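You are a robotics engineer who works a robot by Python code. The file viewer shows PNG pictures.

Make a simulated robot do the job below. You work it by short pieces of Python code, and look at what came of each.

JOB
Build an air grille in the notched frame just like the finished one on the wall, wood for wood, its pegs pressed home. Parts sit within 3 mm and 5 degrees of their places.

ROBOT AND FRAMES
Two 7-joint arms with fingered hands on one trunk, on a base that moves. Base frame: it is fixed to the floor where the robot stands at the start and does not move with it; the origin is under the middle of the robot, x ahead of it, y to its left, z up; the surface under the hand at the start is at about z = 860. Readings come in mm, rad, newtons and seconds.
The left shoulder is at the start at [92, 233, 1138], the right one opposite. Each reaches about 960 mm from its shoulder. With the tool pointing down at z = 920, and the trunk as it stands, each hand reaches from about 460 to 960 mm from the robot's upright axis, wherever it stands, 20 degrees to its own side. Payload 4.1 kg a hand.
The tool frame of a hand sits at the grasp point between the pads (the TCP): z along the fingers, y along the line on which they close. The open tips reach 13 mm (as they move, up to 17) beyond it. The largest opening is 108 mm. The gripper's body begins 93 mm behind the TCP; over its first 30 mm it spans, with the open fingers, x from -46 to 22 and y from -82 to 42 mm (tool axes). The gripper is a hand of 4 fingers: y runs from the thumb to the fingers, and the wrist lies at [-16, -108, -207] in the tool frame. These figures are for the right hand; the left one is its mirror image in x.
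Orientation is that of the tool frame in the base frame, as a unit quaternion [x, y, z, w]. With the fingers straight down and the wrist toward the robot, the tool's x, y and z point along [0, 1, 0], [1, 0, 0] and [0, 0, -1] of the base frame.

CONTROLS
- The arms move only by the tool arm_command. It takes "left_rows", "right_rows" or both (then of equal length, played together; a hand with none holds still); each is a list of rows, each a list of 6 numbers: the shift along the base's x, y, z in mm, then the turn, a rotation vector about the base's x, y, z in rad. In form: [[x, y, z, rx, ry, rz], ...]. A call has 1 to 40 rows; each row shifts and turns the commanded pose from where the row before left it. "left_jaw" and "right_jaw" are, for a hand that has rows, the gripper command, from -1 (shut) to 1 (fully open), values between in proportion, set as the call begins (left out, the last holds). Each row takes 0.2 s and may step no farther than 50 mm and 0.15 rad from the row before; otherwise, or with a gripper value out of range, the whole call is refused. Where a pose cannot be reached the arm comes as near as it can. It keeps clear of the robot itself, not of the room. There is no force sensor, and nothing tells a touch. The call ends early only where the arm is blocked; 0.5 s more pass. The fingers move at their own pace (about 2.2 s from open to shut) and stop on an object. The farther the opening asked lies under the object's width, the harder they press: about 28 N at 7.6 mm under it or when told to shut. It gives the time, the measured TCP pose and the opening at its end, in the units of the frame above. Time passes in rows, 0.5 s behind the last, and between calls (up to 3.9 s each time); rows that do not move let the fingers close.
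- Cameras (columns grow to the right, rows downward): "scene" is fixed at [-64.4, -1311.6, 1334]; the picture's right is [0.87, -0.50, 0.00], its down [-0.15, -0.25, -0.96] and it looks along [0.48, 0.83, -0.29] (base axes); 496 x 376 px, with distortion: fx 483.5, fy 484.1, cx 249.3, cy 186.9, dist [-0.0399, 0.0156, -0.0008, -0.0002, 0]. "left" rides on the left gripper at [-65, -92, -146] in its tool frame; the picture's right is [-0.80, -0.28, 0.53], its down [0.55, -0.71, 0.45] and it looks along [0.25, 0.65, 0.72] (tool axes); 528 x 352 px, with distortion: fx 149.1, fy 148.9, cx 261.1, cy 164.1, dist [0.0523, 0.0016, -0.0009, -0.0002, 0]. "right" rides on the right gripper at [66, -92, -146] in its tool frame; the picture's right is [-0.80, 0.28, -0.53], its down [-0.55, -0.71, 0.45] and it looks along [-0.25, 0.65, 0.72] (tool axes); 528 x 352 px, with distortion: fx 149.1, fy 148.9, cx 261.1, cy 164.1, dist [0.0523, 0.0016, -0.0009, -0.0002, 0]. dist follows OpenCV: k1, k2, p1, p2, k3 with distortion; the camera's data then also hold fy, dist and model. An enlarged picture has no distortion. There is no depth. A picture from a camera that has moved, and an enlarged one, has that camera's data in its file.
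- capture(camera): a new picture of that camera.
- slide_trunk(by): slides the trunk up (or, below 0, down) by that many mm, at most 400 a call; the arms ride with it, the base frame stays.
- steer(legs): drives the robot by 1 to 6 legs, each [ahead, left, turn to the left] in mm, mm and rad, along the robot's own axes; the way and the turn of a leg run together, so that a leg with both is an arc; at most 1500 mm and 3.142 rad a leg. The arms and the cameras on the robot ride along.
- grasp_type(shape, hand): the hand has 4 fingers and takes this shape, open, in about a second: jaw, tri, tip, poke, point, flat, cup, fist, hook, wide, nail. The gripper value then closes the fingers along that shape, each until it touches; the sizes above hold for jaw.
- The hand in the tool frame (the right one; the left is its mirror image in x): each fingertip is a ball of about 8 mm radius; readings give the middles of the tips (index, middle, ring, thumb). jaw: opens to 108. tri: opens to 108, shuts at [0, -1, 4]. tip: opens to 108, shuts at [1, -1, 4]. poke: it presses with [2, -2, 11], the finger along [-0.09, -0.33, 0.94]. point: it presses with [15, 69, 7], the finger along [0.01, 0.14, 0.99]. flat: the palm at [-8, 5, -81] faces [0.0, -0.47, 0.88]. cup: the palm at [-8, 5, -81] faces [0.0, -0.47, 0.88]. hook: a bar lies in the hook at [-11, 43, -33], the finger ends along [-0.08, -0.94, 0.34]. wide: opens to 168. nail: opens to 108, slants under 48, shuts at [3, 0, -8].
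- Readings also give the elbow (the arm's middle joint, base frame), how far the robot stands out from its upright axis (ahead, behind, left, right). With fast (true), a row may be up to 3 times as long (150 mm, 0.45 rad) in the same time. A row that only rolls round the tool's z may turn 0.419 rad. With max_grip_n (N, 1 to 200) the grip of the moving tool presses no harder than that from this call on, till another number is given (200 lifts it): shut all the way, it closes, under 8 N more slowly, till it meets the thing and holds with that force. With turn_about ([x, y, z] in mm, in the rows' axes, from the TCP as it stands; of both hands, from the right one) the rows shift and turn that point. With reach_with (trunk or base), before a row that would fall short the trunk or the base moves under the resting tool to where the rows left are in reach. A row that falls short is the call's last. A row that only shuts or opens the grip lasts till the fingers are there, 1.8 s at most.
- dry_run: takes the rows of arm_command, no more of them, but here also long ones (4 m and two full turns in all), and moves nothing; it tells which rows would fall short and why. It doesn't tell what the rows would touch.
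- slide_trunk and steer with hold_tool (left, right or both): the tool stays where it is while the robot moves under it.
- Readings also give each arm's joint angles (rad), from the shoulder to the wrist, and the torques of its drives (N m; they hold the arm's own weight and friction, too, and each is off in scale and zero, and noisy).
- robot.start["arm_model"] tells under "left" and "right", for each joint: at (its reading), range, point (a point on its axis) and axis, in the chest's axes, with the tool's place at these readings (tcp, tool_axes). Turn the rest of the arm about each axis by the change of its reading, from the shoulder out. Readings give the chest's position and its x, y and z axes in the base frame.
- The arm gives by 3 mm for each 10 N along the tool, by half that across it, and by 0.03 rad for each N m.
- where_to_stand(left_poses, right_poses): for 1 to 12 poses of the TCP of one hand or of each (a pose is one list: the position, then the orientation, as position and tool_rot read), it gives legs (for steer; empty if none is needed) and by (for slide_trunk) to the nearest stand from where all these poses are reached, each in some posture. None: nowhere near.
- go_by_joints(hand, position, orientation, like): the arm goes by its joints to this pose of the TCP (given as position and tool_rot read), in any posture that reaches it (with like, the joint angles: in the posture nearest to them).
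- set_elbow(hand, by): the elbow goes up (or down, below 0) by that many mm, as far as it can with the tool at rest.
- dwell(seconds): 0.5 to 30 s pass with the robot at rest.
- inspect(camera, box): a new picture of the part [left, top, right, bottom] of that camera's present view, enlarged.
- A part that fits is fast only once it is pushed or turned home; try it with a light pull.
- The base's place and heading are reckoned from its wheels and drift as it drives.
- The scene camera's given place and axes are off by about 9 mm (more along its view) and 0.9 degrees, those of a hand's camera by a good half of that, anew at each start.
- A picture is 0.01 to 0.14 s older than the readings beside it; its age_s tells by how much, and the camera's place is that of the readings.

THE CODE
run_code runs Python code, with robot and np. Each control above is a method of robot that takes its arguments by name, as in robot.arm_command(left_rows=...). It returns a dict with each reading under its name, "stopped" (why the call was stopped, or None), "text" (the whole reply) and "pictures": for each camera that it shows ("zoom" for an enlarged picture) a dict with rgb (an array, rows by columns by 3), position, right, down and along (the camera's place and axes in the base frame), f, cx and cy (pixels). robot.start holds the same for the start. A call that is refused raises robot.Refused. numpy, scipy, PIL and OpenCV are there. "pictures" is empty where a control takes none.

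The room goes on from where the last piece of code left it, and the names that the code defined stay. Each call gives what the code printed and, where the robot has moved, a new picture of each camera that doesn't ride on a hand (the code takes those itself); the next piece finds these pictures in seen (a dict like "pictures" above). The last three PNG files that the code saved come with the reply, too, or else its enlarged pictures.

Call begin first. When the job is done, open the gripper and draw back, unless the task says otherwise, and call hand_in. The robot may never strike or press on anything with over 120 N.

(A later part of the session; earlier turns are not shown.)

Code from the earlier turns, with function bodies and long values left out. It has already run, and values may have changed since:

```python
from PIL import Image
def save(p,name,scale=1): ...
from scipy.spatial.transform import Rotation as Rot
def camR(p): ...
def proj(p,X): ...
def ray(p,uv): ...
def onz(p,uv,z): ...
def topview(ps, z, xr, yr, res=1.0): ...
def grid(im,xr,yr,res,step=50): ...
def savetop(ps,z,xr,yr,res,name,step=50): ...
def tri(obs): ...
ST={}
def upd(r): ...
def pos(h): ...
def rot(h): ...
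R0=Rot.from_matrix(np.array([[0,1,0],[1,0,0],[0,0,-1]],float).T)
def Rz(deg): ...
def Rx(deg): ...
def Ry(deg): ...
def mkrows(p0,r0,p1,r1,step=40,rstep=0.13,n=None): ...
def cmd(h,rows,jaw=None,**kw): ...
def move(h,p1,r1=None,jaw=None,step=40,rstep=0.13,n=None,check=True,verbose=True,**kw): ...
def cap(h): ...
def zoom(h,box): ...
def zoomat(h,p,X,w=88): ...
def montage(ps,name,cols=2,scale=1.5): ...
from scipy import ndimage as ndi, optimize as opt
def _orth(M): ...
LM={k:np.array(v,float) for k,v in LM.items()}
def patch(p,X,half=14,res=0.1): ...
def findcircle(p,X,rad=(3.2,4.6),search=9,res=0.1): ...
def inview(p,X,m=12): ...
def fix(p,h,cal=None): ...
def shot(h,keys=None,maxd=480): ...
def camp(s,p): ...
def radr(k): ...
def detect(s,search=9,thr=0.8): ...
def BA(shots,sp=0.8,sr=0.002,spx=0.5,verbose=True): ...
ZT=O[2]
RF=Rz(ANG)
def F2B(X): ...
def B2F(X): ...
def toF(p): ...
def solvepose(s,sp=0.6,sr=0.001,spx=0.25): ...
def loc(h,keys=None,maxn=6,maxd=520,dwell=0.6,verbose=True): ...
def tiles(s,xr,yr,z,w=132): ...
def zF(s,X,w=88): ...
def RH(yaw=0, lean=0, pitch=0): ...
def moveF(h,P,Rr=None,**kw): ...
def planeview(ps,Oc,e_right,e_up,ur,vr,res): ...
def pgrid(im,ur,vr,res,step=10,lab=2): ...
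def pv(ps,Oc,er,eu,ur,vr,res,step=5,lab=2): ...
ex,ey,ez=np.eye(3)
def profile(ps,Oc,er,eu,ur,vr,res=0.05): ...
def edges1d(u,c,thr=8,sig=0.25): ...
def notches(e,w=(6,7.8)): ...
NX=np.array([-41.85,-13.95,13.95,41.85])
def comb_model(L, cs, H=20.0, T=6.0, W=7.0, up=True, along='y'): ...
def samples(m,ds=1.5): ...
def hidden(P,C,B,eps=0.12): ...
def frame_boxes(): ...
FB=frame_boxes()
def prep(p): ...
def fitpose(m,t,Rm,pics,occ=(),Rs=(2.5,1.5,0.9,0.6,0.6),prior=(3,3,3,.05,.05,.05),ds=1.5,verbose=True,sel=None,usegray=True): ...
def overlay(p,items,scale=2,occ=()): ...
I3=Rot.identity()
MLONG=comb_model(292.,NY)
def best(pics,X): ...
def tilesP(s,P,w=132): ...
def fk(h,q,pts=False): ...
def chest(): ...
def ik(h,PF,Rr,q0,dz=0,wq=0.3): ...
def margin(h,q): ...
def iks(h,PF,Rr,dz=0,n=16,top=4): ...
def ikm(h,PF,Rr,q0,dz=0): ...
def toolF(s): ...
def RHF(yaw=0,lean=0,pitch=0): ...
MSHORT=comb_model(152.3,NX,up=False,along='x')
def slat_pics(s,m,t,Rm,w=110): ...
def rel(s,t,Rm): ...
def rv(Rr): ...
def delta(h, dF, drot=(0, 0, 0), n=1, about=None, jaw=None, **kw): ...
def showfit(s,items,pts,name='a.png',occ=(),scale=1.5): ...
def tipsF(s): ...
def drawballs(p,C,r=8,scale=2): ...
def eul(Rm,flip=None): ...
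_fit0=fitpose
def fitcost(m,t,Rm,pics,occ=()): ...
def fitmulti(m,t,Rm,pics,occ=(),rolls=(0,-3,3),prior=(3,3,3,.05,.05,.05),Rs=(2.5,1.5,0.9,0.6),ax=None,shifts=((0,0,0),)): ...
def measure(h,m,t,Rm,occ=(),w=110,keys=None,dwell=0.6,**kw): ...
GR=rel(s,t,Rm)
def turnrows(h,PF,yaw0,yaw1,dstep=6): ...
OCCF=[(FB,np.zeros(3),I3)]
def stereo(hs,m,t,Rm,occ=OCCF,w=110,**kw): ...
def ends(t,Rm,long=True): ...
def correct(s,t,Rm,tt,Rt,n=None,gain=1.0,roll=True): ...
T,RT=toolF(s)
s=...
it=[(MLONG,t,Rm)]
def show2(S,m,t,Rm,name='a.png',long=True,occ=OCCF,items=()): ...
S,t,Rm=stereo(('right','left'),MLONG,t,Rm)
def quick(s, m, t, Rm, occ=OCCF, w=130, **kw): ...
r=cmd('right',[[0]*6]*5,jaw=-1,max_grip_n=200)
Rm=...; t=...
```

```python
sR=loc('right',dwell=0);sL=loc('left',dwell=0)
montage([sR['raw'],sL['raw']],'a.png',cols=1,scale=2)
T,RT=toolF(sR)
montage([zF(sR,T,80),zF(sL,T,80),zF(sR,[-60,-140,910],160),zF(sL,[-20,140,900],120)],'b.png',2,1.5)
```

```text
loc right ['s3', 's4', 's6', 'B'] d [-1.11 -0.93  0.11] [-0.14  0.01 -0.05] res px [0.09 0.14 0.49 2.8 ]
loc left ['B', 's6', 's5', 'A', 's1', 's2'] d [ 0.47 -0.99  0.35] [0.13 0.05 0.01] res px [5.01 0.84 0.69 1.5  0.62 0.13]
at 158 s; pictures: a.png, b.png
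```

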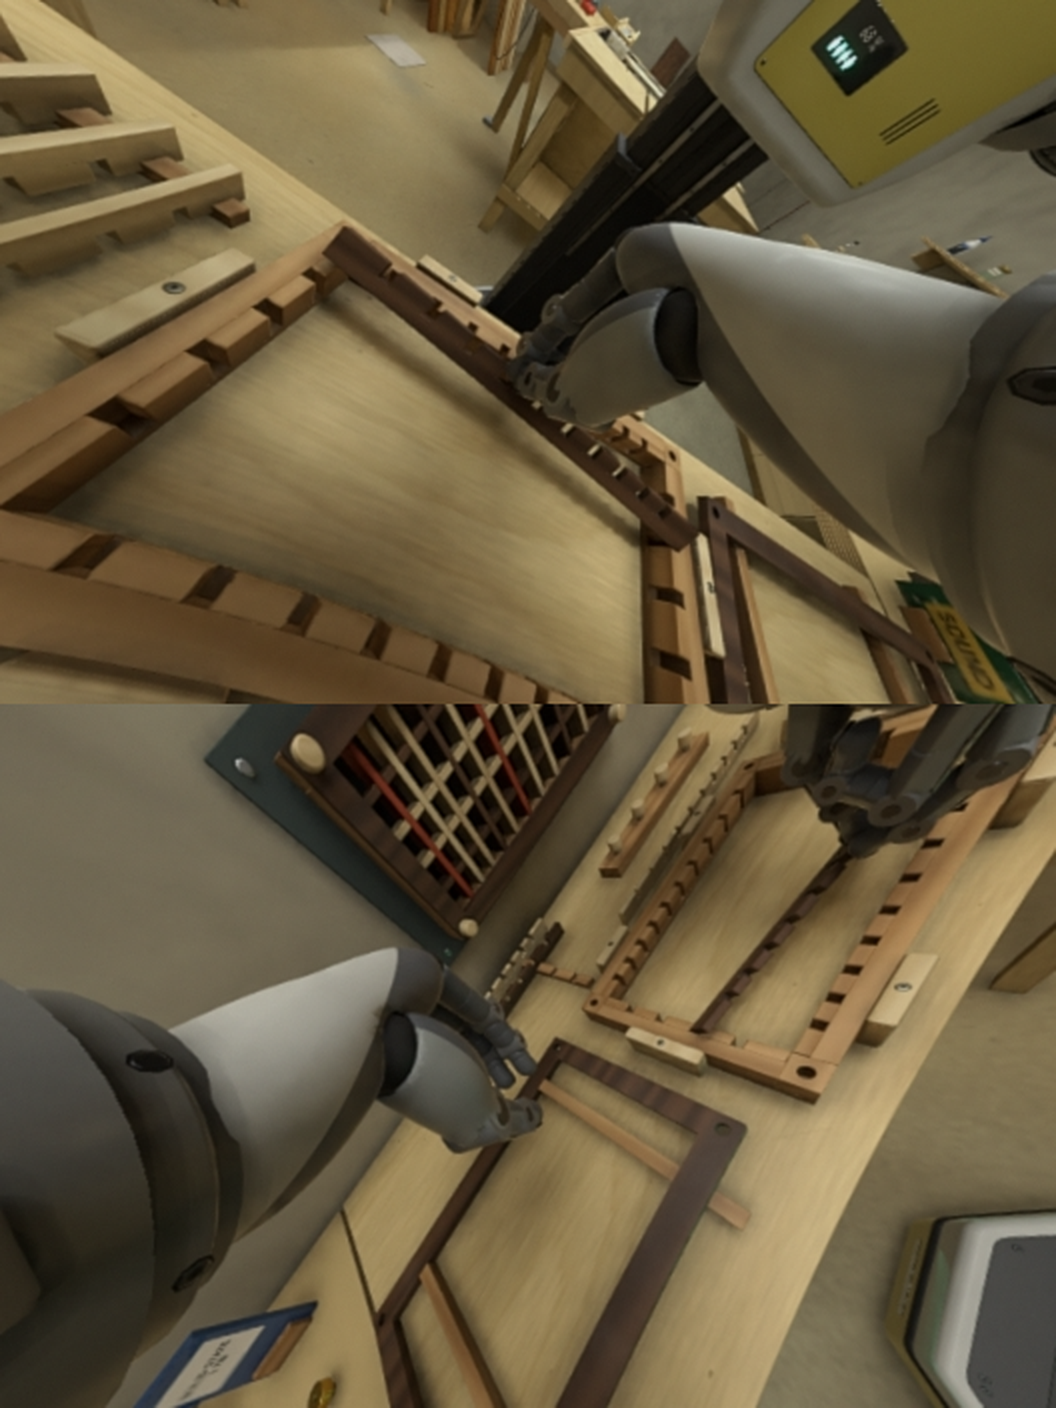

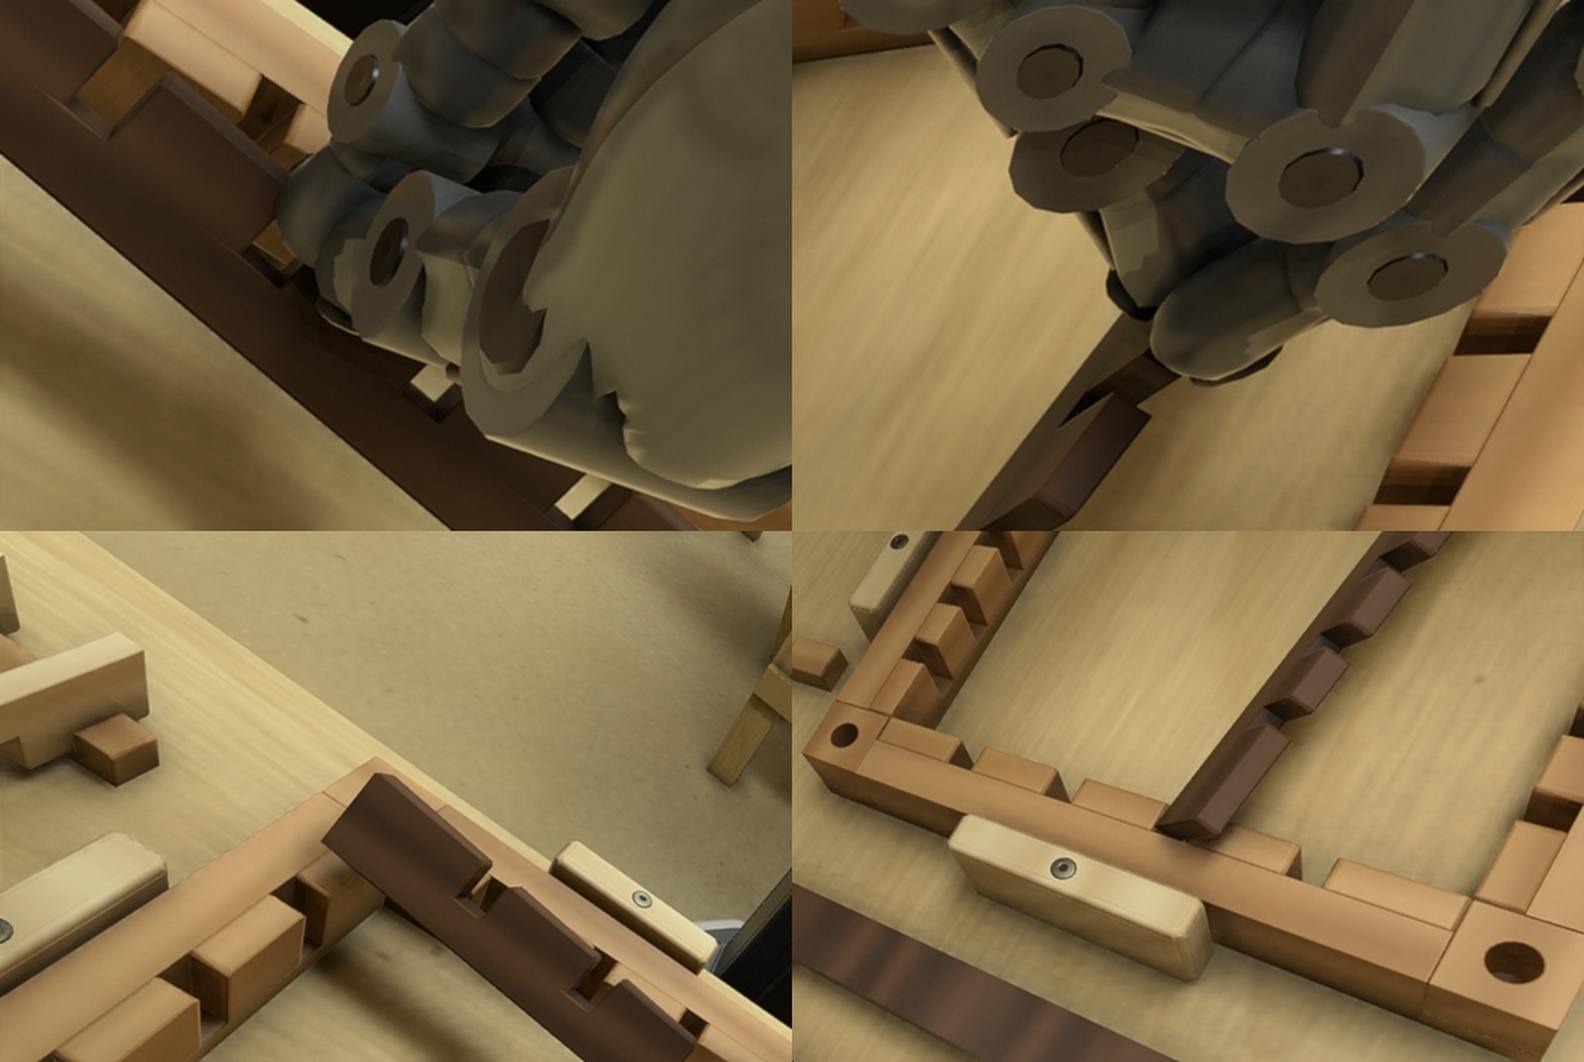

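```python
# rough init from end corners seen by both cameras
zr1=sR['T'][1];zl1=sL['T'][1]
t0_=np.array([-41,1,908.]);R_=Rz(-9)*Ry(-38)*Rx(0)
pics=slat_pics(sR,MLONG,t0_,R_,130)+slat_pics(sL,MLONG,t0_,R_,130)
res_=[]
for yaw in(-7,-8.5,-10):
  for roll in(-30,-42):
    for sh in([0,0,0],[-3,0,-2],[3,0,2],[0,0,3],[0,0,-3]):
        a,b=_fit0(MLONG,t0_+sh,Rz(yaw)*Ry(roll),pics,occ=OCCF,Rs=(4,2.5,1.5,0.9),verbose=False,ds=4,prior=(6,6,6,.2,.2,.2))
        res_.append((fitcost(MLONG,a,b,pics,OCCF),a,b))
res_.sort(key=lambda o:-o[0])
for c,a,b in res_[:4]: print(round(c,3),a,np.round(b.as_euler('ZXY',degrees=True),1))
_,t,Rm=res_[0];print(ends(t,Rm),tipsF(sR))
show2([sR,sL],MLONG,t,Rm)
```

```text
0.564 [-43.43   3.35 908.71] [ -7.4  -2.3 -36. ]
0.564 [-43.41   3.36 908.71] [ -7.4  -2.4 -36. ]
0.564 [-43.42   3.36 908.7 ] [ -7.4  -2.3 -36. ]
0.564 [-43.42   3.36 908.7 ] [ -7.4  -2.3 -36. ]
[[ -13.61  141.89  886.76]
 [ -50.08 -139.52  898.33]] [[-47.67 -21.07 910.19]
 [-49.66  -3.21 910.94]
 [-35.79  15.32 984.29]
 [-42.74 -14.6  913.61]]
at 158 s; pictures: a.png
```

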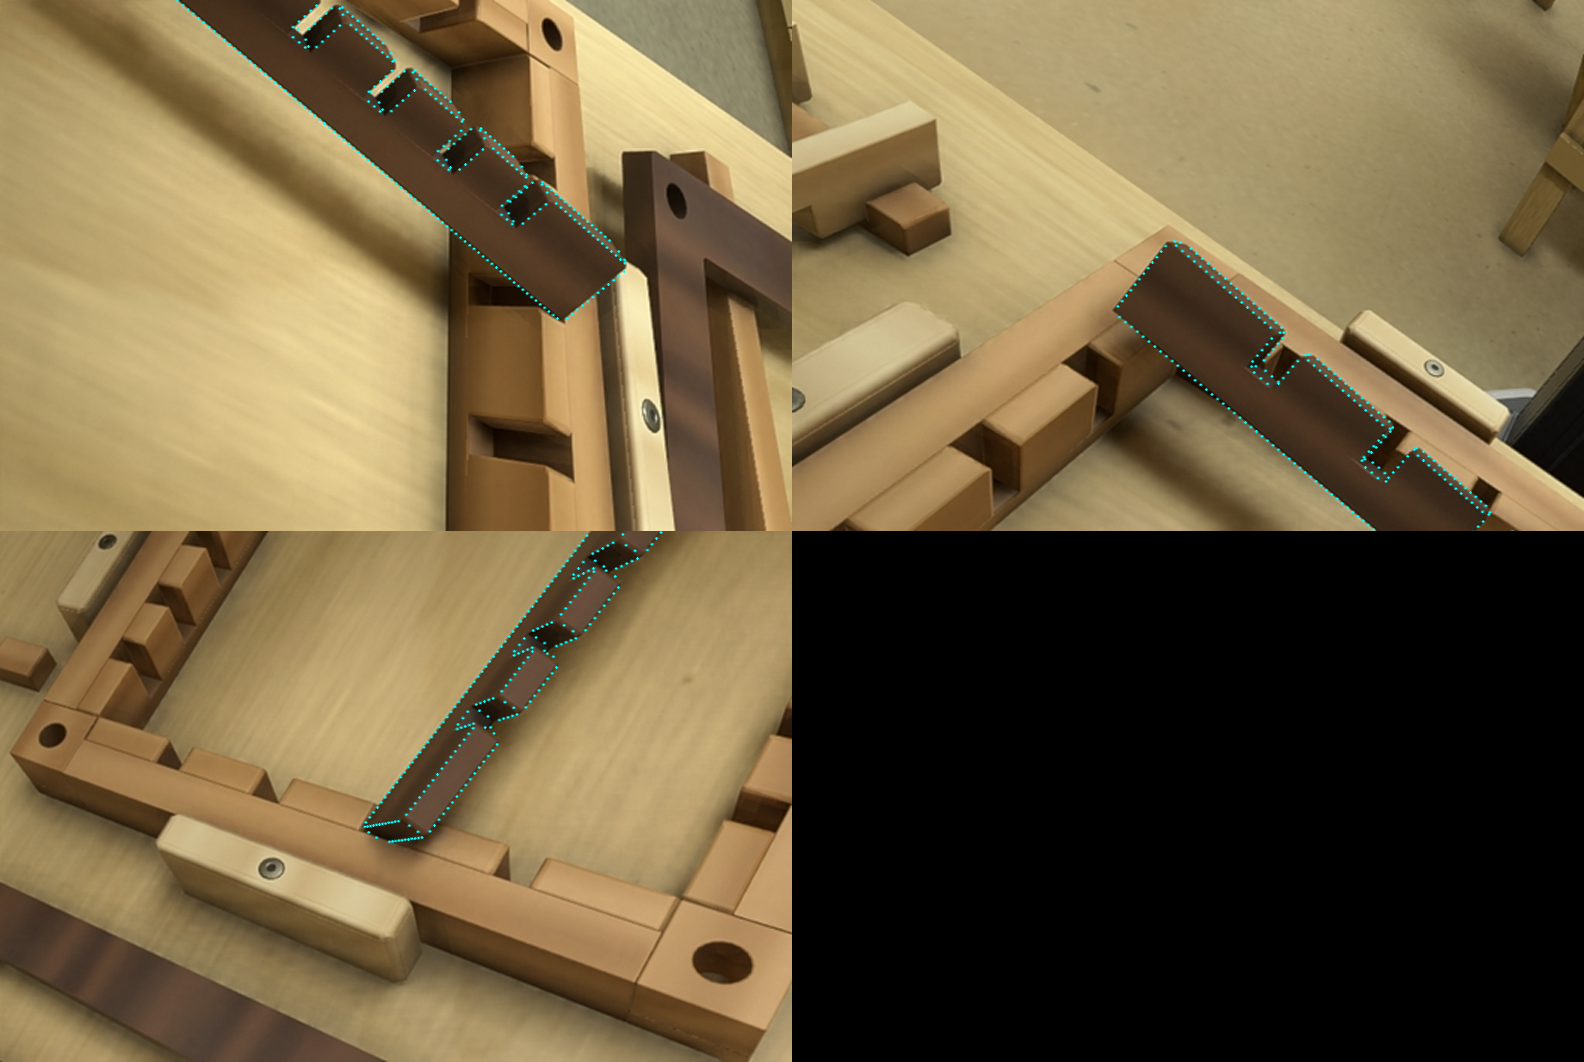

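```python
def slatpt(t,Rm,y,depth): return t+Rm.apply([0,y,-depth])
Rl=RHF(-7.4,33)
c_=slatpt(t,Rm,97,13);pre=c_+Rm.apply([0,0,29]);print(c_,pre)
TL,RL=toolF(sL)
rows=mkrows(F2B(TL),RF*RL,F2B(pre),RF*Rl,step=35,rstep=0.14)
txt=robot.dry_run(left_rows=rows)['text'];print(len(rows),txt)
if 'every row' in txt:
    r=cmd('left',rows,jaw=-0.65);print(B2F(pos('left')),r['left_elbow'],r['left_finger_gap'],r['right_fingertips'])
    sR=loc('right',dwell=0);sL=loc('left',dwell=0)
    pics=slat_pics(sR,MLONG,t,Rm,130)+slat_pics(sL,MLONG,t,Rm,130)
    t1,R1=fitmulti(MLONG,t,Rm,pics,occ=OCCF,rolls=(0,-6,6),Rs=(4,2.5,1.5,0.9),prior=(6,6,6,.2,.2,.2))
    print(toolF(sL)[0],tipsF(sL))
    montage([sR['raw'],sL['raw']],'a.png',cols=1,scale=2)
```

```text
[-23.44  98.06 894.25] [-40.23 101.2  917.68]
6 every row is in reach
left fingertips at the last pose, as now bent (base frame): [[534.0, -91.0, 922.0], [537.0, -74.0, 922.0], [540.0, -56.0, 926.0], [508.0, -78.0, 905.0]]
[-39.49 102.13 917.4 ] [361.7, 313.9, 993.6] 16.8 [[9.9, 4.9, 4.7], [-8.8, 6.7, 3.2], [-27.4, -4.4, -70.6], [2.7, 0.1, 0.2]]
loc right ['s3', 's4', 's6'] d [-0.86  0.   -0.85] [-0.06 -0.06  0.09] res px [0.04 0.11 0.04]
loc left ['s5', 'B', 's4', 's1', 's3', 'C'] d [2.18 0.01 0.6 ] [ 0.01 -0.01  0.08] res px [1.01 3.42 0.19 0.58 0.42 0.7 ]
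  fit [-43.56   2.07 908.21] rot [ -4.41 -36.76  -6.39] score 0.615 [0.616, 0.616, 0.616]
[-38.82 101.13 917.79] [[-23.23  91.33 922.83]
 [-21.72 109.18 923.71]
 [-20.57 126.18 927.4 ]
 [-52.62 104.43 905.52]]
at 160 s; pictures: scene, a.png
```

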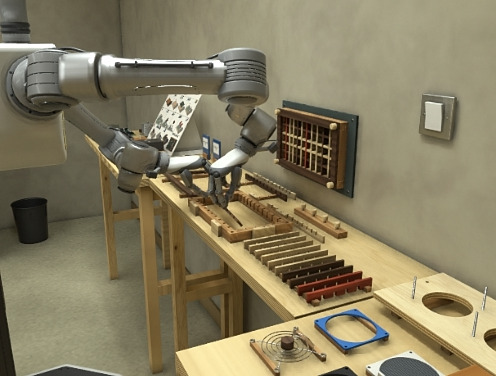

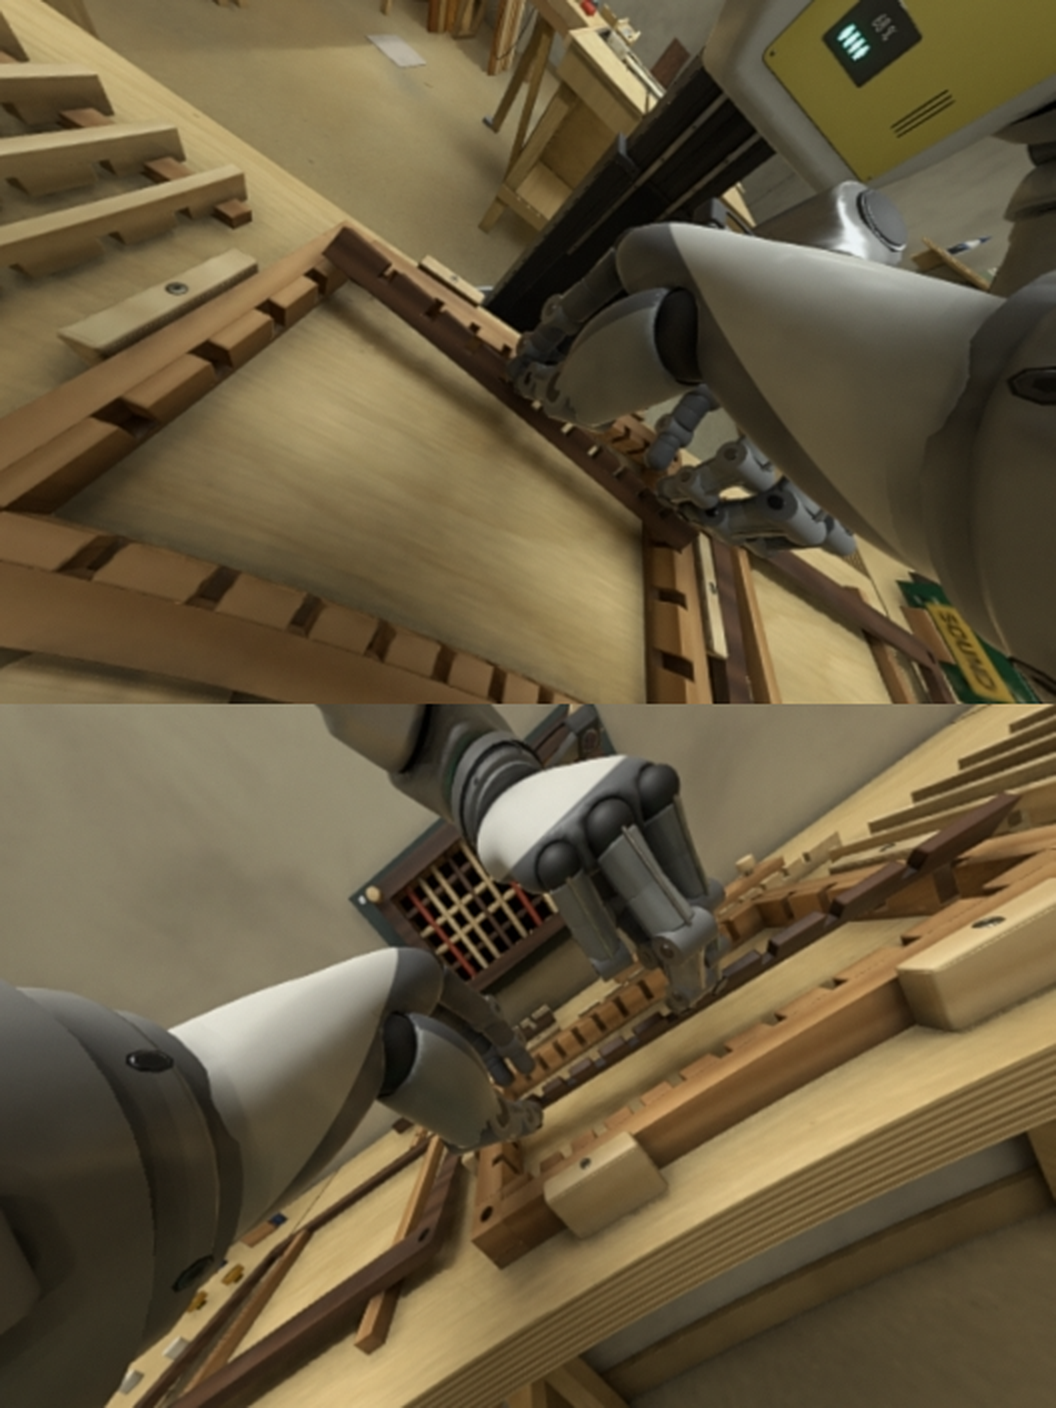

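```python
t,Rm=t1,R1
TL,RL=toolF(sL)
tgt=slatpt(t,Rm,100,11.5)+Rm.apply([0.8,0,3.7]);print(tgt)
delta('left',tgt-TL,n=3)
sL=loc('left',dwell=0,keys=['s1','s2','s3','s4','s5','s6']);print(toolF(sL)[0],tipsF(sL))
r=cmd('left',[[0]*6],jaw=-1,max_grip_n=5);print(r['clock'],r['left_finger_gap'],r['left_fingertips'])
r=cmd('left',[[0]*6]*3);print(r['clock'],r['left_finger_gap'],r['left_fingertips'])
SCR=['s1','s2','s3','s4','s5','s6']
sR=loc('right',dwell=0,keys=SCR);sL=loc('left',dwell=0,keys=SCR)
pics=slat_pics(sR,MLONG,t,Rm,130)+slat_pics(sL,MLONG,t,Rm,130)
t,Rm=fitmulti(MLONG,t,Rm,pics,occ=OCCF,rolls=(0,-6,6),Rs=(4,2.5,1.5,0.9),prior=(6,6,6,.2,.2,.2));print(ends(t,Rm))
print(Rm.inv().apply(tipsF(sL)-t))
montage([zF(sR,tgt,80),zF(sL,tgt,80),zF(sL,[-43,-13,910],80),zF(sR,[-43,-13,910],80)],'a.png',2,1.5)
```

```text
[-25.55 100.29 898.76]
loc left ['s5', 's4', 's1', 's3'] d [ 1.97 -0.14  0.76] [ 0.    0.13 -0.01] res px [0.05 0.01 0.12 0.03]
[-25.3   99.23 900.14] [[ -9.7   89.44 905.17]
 [ -8.19 107.3  906.05]
 [ -7.06 124.3  909.74]
 [-39.11 102.53 887.88]]
162.4 0.0 [[-8.4, 4.4, 5.2], [9.3, 7.0, 3.5], [27.6, 5.2, 0.5], [0.2, -12.6, 4.1]]
163.6 0.0 [[-8.4, 4.7, 4.8], [9.3, 7.0, 3.5], [27.0, 5.1, 0.5], [-0.2, -12.2, 4.5]]
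loc right ['s3', 's4', 's6'] d [-0.93  0.1  -0.77] [-0.07 -0.09  0.1 ] res px [0.06 0.16 0.05]
loc left ['s5', 's4', 's1', 's3'] d [ 1.9  -0.57 -0.39] [ 0.07 -0.09  0.12] res px [0.08 0.09 0.16 0.14]
  fit [-43.73   2.13 908.03] rot [ -4.39 -36.5   -6.5 ] score 0.564 [0.566, 0.566, 0.566]
[[ -13.62  140.72  886.84]
 [ -50.3  -140.71  897.16]]
[[  6.85  90.66 -11.68]
 [  9.62 108.27 -10.06]
 [  8.31 125.91  -6.45]
 [ -9.81  99.18  -9.98]]
at 164 s; pictures: scene, a.png
```

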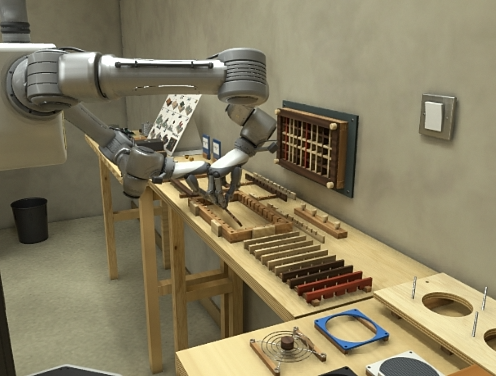

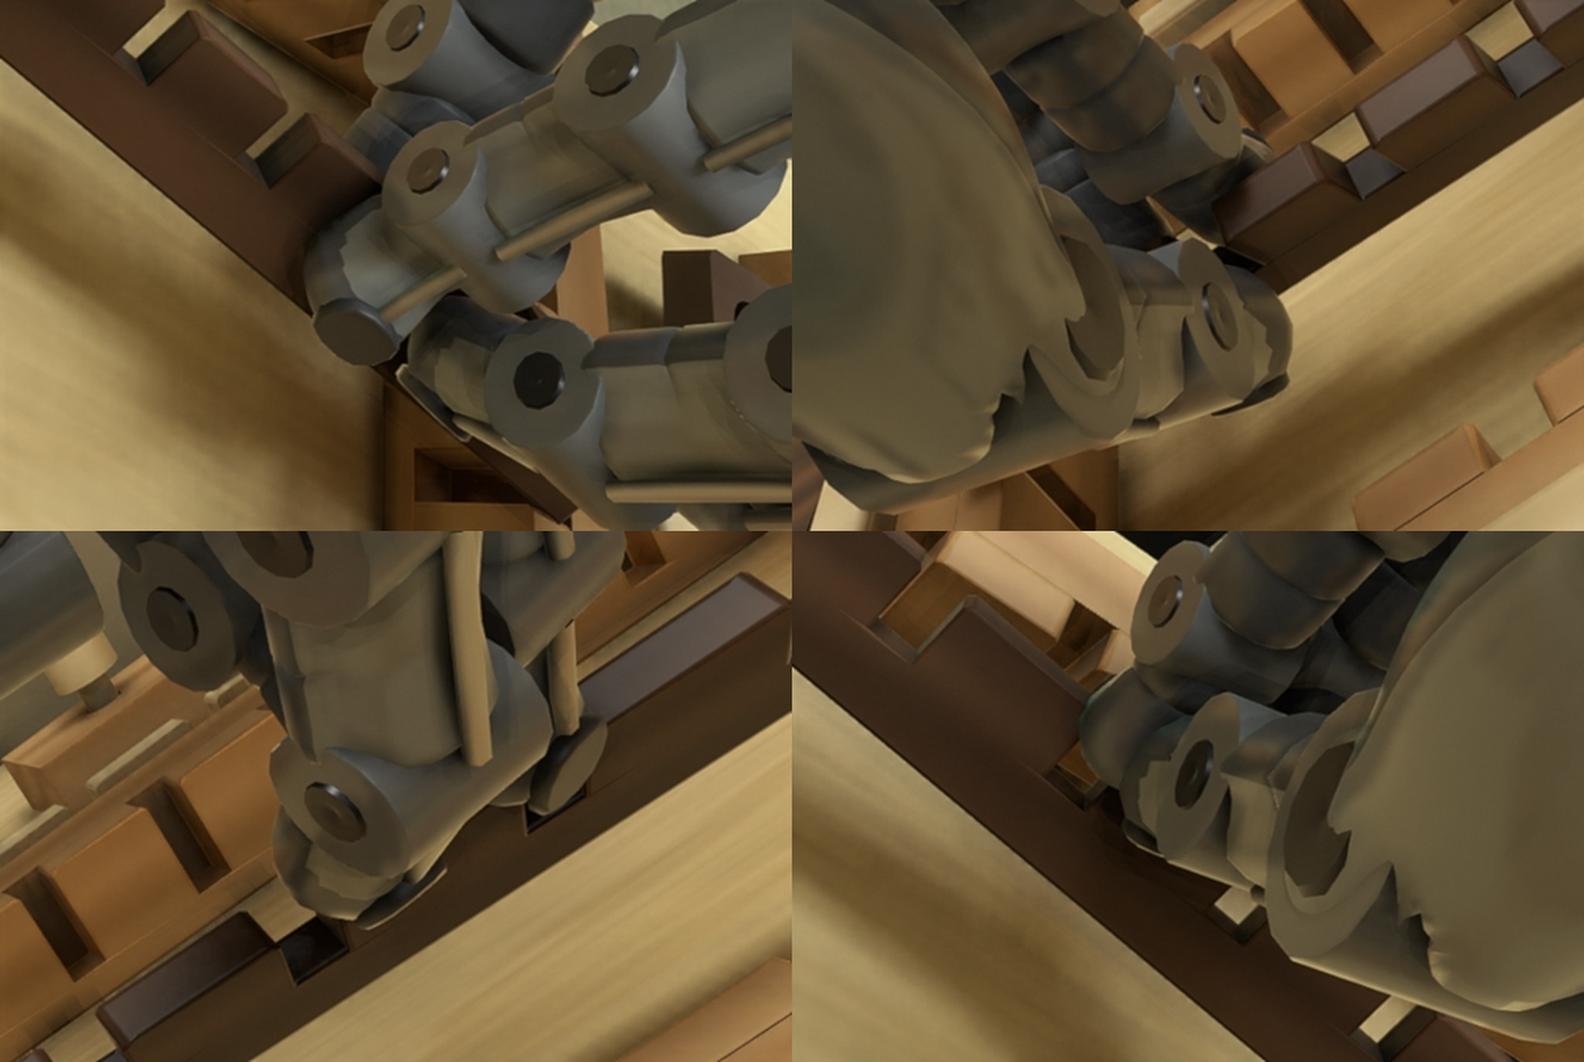

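```python
r=cmd('right',[[0]*6],jaw=-0.65,max_grip_n=5);r=cmd('right',[[0]*6]*3);print(r['right_finger_gap'],r['right_fingertips'])
def stereo(hs,m,t,Rm,occ=OCCF,w=120,dwell=0.7,keys=None,**kw):
    if dwell: upd(robot.dwell(seconds=dwell))
    S=[];pics=[]
    for h in hs:
        s=loc(h,dwell=0,verbose=False,maxn=6,keys=keys);pics+=slat_pics(s,m,np.array(t,float),Rm,w);S.append(s)
    t,Rm=fitmulti(m,t,Rm,pics,occ=occ,**kw);T,RT=toolF(S[0])
    print('  tool',T,eul(RT*R0.inv()),'lm',[list(s['obs']) for s in S],'in hand',rel(S[0],t,Rm)[0],'t=',ST['clock'])
    return S,t,Rm
WIDE=dict(Rs=(5,3,1.5,0.9),prior=(6,6,6,.2,.2,.2))
S,t,Rm=stereo(('left','right'),MLONG,t,Rm,keys=SCR,dwell=0,rolls=(0,),shifts=((0,0,0),(0,0,-4)),**WIDE);print(ends(t,Rm))
delta('right',[0,0,30],n=3)
S,t,Rm=stereo(('left','right'),MLONG,t,Rm,keys=SCR,rolls=(0,),shifts=((0,0,0),(0,0,-4)),**WIDE);print(ends(t,Rm))
show2(S,MLONG,t,Rm)
```

```text
18.7 [[9.0, 17.5, 4.6], [-9.0, 16.8, 4.4], [-26.5, -7.3, -60.0], [-0.5, -18.5, 3.0]]
  fit [-45.28   2.23 904.32] rot [ -3.33 -38.36  -7.4 ] score 0.533 [0.535, 0.369]
  tool [-25.35  99.52 900.31] [ -2.14 -32.65  -7.25] lm [['s5', 's4', 's1', 's3'], ['s3', 's4', 's6']] in hand [-99.06  -3.84  -7.21] t= 165.7
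[[ -13.39  140.95  886.93]
 [ -52.57 -140.31  890.4 ]]
  fit [-45.41   2.21 904.36] rot [ -3.35 -38.22  -7.43] score 0.577 [0.581, 0.417]
  tool [-25.32  99.55 900.24] [ -2.16 -32.62  -7.27] lm [['s5', 's4', 's1', 's3'], ['s2', 's3', 's4', 's6']] in hand [-99.13  -3.9   -7.34] t= 167.9
[[ -13.48  140.92  886.92]
 [ -52.82 -140.32  890.44]]
at 168 s; pictures: scene, a.png
```

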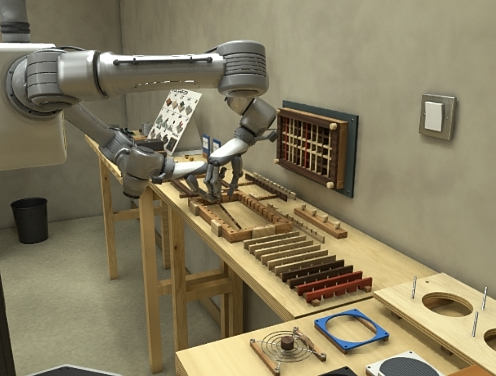

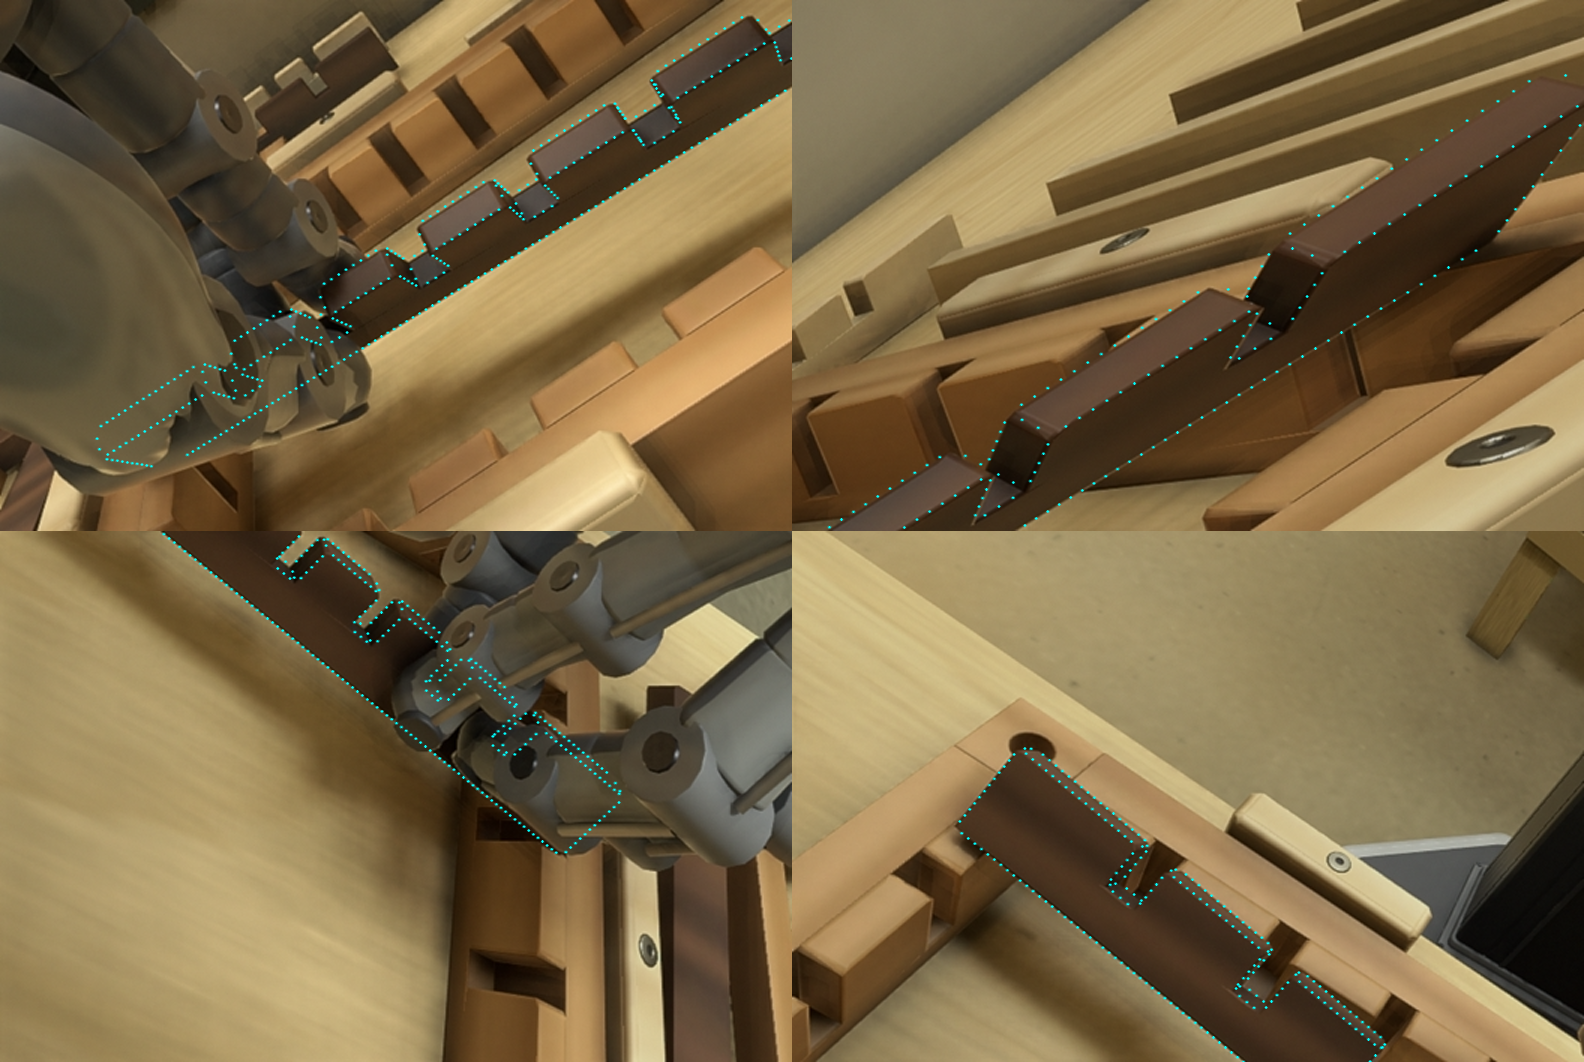

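```python
moveF('right',[-40,-115,965],RH(180),step=25)
s=loc('left',keys=SCR,verbose=False)
def correct(s,t,Rm,tt,Rt,n=None,gain=1.0,pivot=(0,0,0)):
    # moves the slat so that its point 'pivot' goes straight to its goal
    T,RT=toolF(s);pv_=np.array(pivot,float);a=t+Rm.apply(pv_);b=np.array(tt,float)+Rt.apply(pv_)
    d=(b-a)*gain;dr=rv(Rt*Rm.inv())*gain
    if n is None: n=int(max(1,np.ceil(np.linalg.norm(d)/8),np.ceil(np.linalg.norm(dr)/4)))
    delta(s['h'],d,dr,n=n,about=a-T)
    Rn=Rot.from_rotvec(np.radians(dr))*Rm
    return a+d-Rn.apply(pv_),Rn
delta('left',[0,0,7],n=2)
S,t,Rm=stereo(('left','right'),MLONG,t+[0,0,5],Rm,keys=SCR,rolls=(0,),shifts=((0,0,0),(0,0,2)),**WIDE);print(ends(t,Rm))
t,Rm=correct(S[0],t,Rm,[-36,0,ZT+25],I3,pivot=(0,0,-20))
S,t,Rm=stereo(('left','right'),MLONG,t,Rm,keys=SCR,rolls=(0,),shifts=((0,0,0),(0,0,-3)),**WIDE);print(ends(t,Rm))
show2(S,MLONG,t,Rm)
```

```text
right at [ 500.3 -294.7  965.8] err [-1.62  0.39  0.8 ] rot err deg [ 0.23 -0.25 -0.01] gap 18.7
  fit [-43.94   0.98 910.81] rot [ -2.97 -36.68  -6.31] score 0.588 [0.591, 0.591]
  tool [-25.61  98.65 906.45] [ -2.17 -32.58  -7.22] lm [['s5', 's4', 's3', 's2'], ['s3', 's4', 's5', 's6']] in hand [-99.23  -2.36  -6.58] t= 171.6
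[[ -15.25  140.32  892.78]
 [ -48.89 -141.65  896.81]]
  fit [-35.88   0.6  911.12] rot [0.87 0.   1.1 ] score 0.6 [0.603, 0.603]
  tool [-34.11  99.68 906.31] [ 0.27  3.73 -0.79] lm [['s5', 's4', 's1', 's3', 's2'], ['s3', 's4', 's5']] in hand [-99.07  -0.74  -5.2 ] t= 174.8
[[ -38.62  142.86  893.28]
 [ -33.15 -141.06  888.96]]
at 175 s; pictures: scene, a.png
```

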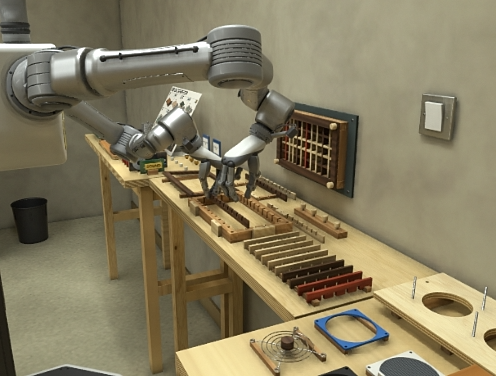

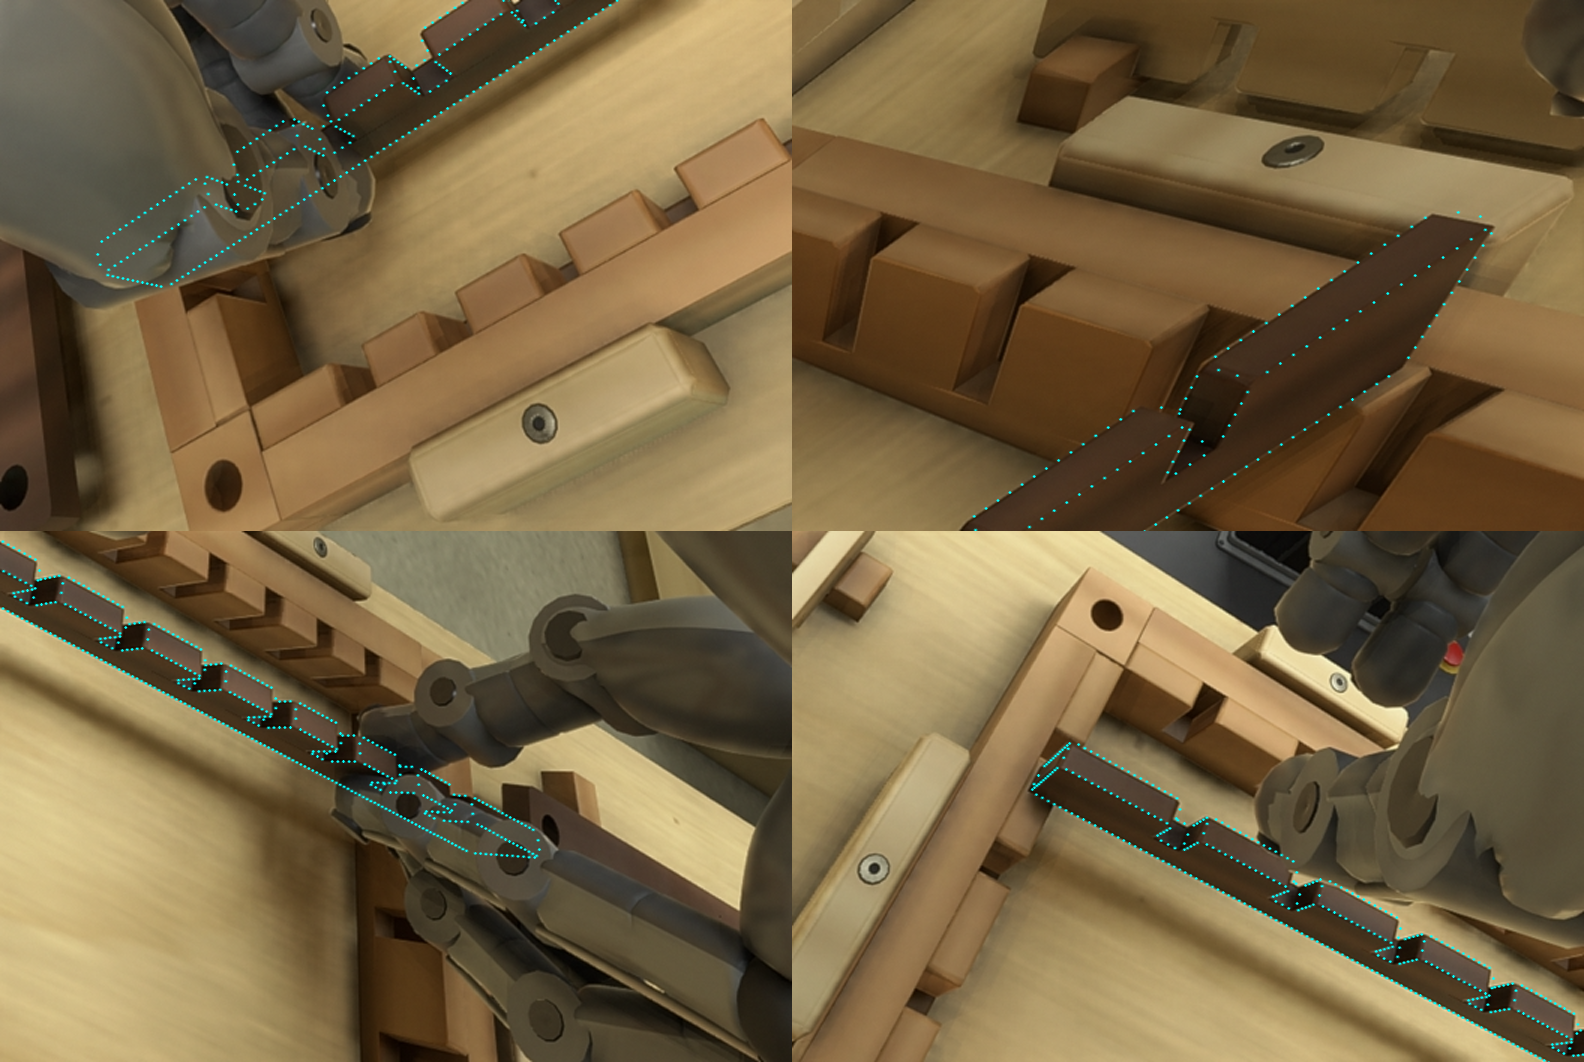

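```python
HF={'A':np.array([78.86,148.73,ZT]),'B':np.array([-78.86,148.73,ZT]),'C':np.array([78.86,-148.73,ZT]),'D':np.array([-78.86,-148.73,ZT])}
FRM=np.zeros(3)  # dx,dy,deg
def fr(X,f=None):
    f=FRM if f is None else f
    return Rz(f[2]).apply(np.array(X,float))+[f[0],f[1],0]
def unfr(X): return Rz(-FRM[2]).apply(np.array(X,float)-[FRM[0],FRM[1],0])
def joint(S,sf=(0.3,0.3,0.12),verbose=False):
    global FRM
    f0=FRM.copy();n=len(S)
    def res(x):
        out=[(x[:3]-f0)/np.array(sf)]
        for i,s in enumerate(S):
            s['d']=x[3+6*i:9+6*i];out.append(s['d']/np.array([1.2]*3+[0.002]*3))
            for k,uv in s['obs'].items():
                X=F2B(fr(HF[k],x[:3])) if k in HF else LM[k]
                q=camp(s,s['z'][k]);sc=q['f']/((X-q['position'])@q['along'])
                out.append((proj(q,X)-uv)/np.hypot(0.15,0.04*sc))
        return np.concatenate(out)
    sol=opt.least_squares(res,np.r_[f0,np.concatenate([s['d'] for s in S])],loss='soft_l1',f_scale=2.5,x_scale=[1,1,.2]+[1,1,1,.002,.002,.002]*n);r=res(sol.x)
    FRM=sol.x[:3].copy()
    for k in HF: LM[k]=F2B(fr(HF[k]))
    OCCF[0]=(FB,np.array([FRM[0],FRM[1],0]),Rz(FRM[2]))
    for s in S: s['F']=toF(camp(s,s['raw']))
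    if verbose or np.abs(r).max()>4: print('  frame',FRM,'worst',round(np.abs(r).max(),1))
def stereo(hs,m,t,Rm,occ=OCCF,w=120,dwell=0.7,keys=None,maxn=8,**kw):
    if dwell: upd(robot.dwell(seconds=dwell))
    S=[loc(h,dwell=0,verbose=False,maxn=maxn,keys=keys) for h in hs];joint(S);pics=[]
    for s in S: pics+=slat_pics(s,m,np.array(t,float),Rm,w)
    t,Rm=fitmulti(m,t,Rm,pics,occ=occ,**kw);T,RT=toolF(S[0])
    print('  tool',T,eul(RT*R0.inv()),'lm',[''.join(s['obs']) for s in S],'in hand',rel(S[0],t,Rm)[0],'t=',ST['clock'],'frame',FRM)
    print('  ends in frame',unfr(ends(t,Rm,m is not MSHORT)).round(2).tolist())
    return S,t,Rm
S=[loc(h,dwell=0,maxn=10) for h in('left','right')];joint(S,(2,2,1),True);joint(S,(2,2,1),True)
S,t,Rm=stereo(('left','right'),MLONG,t,Rm,rolls=(0,))
```

```text
loc left ['s5', 's4', 'B', 's1', 's3', 's2', 'C'] d [ 0.5  -1.8   1.05] [ 0.05  0.06 -0.06] res px [0.63 0.15 3.83 0.72 0.72 0.11 2.25]
loc right ['s3', 'C', 'D', 's4', 's5'] d [-1.71 -1.08  0.92] [-0.    0.1  -0.09] res px [0.99 0.89 0.93 0.29 0.47]
  frame [-0.54  0.19  0.15] worst 1.6
  frame [-0.54  0.19  0.15] worst 1.6
  fit [-35.67   0.87 910.95] rot [0.83 0.05 1.15] score 0.6 [0.601]
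  tool [-34.02  99.99 906.08] [ 0.19  3.74 -0.77] lm ['s5s4Bs1s3s2C', 's3CDs4s5'] in hand [-99.12  -0.65  -5.13] t= 175.5 frame [-0.56  0.19  0.17]
  ends in frame [[-37.56, 143.04, 893.02], [-32.7, -140.89, 888.89]]
at 175 s; pictures: scene, 981_zoom.png, 982_zoom.png, 983_zoom.png
```

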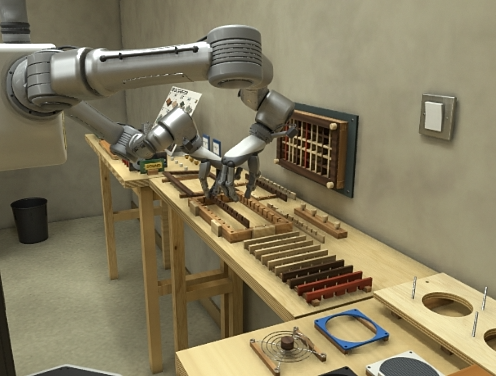

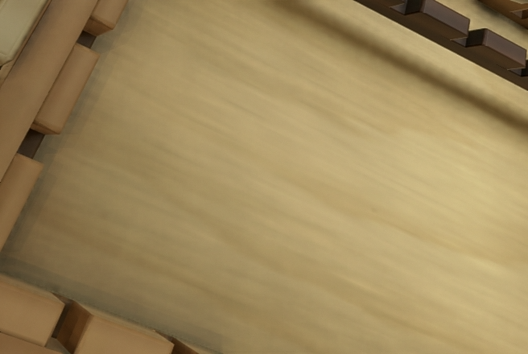

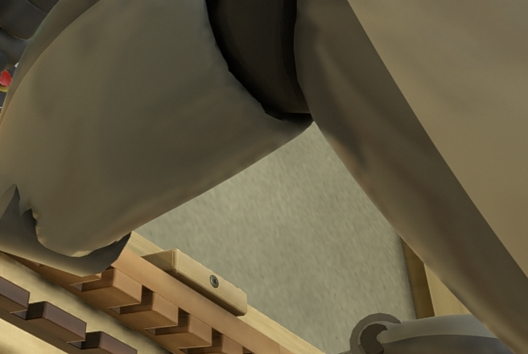

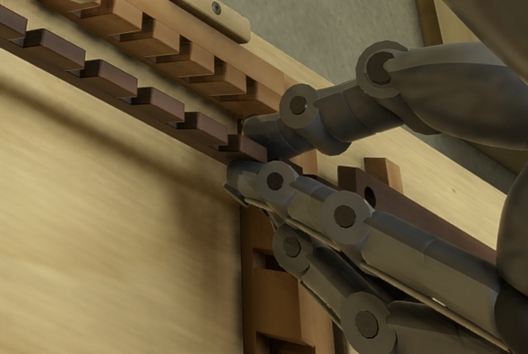

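```python
def blank(): Image.new('RGB',(8,8)).save('a.png')
def pose_from_ends(e1,e2,long=True,roll=0):
    e1,e2=fr(e1),fr(e2);a=(e1-e2)/np.linalg.norm(e1-e2)
    if long:
        x=np.cross(a,ez);x/=np.linalg.norm(x);M=np.array([x,a,np.cross(x,a)]).T;Rt=Rot.from_matrix(M)*Ry(roll)
    else:
        y=np.cross(ez,a);y/=np.linalg.norm(y);M=np.array([a,y,np.cross(a,y)]).T;Rt=Rot.from_matrix(M)*Rx(roll)
    return (e1+e2)/2+Rt.apply([0,0,20]),Rt
def toends(S,t,Rm,e1,e2,long=True,roll=0,n=None,gain=1):
    tt,Rt=pose_from_ends(e1,e2,long,roll)
    return correct(S[0],t,Rm,tt,Rt,n=n,gain=gain,pivot=(0,0,-20))
t,Rm=toends(S,t,Rm,[NX[0],142,892],[NX[0],-142,888.3],n=5)
S,t,Rm=stereo(('left','right'),MLONG,t,Rm,rolls=(0,),shifts=((0,0,0),(1.5,0,0)))
show2(S,MLONG,t,Rm)
```

```text
fit [-42.39  -0.89 911.01] rot [0.84 0.25 0.24] score 0.578 [0.579, 0.579]
  tool [-39.19  98.2  906.17] [ 0.39  3.86 -1.75] lm ['s5s4Bs1s3s2C', 's3CDs4s5'] in hand [-99.11  -0.52  -5.4 ] t= 177.7 frame [-0.53  0.19  0.15]
  ends in frame [[-42.19, 141.31, 893.11], [-41.72, -142.66, 888.92]]
at 178 s; pictures: scene, a.png
```

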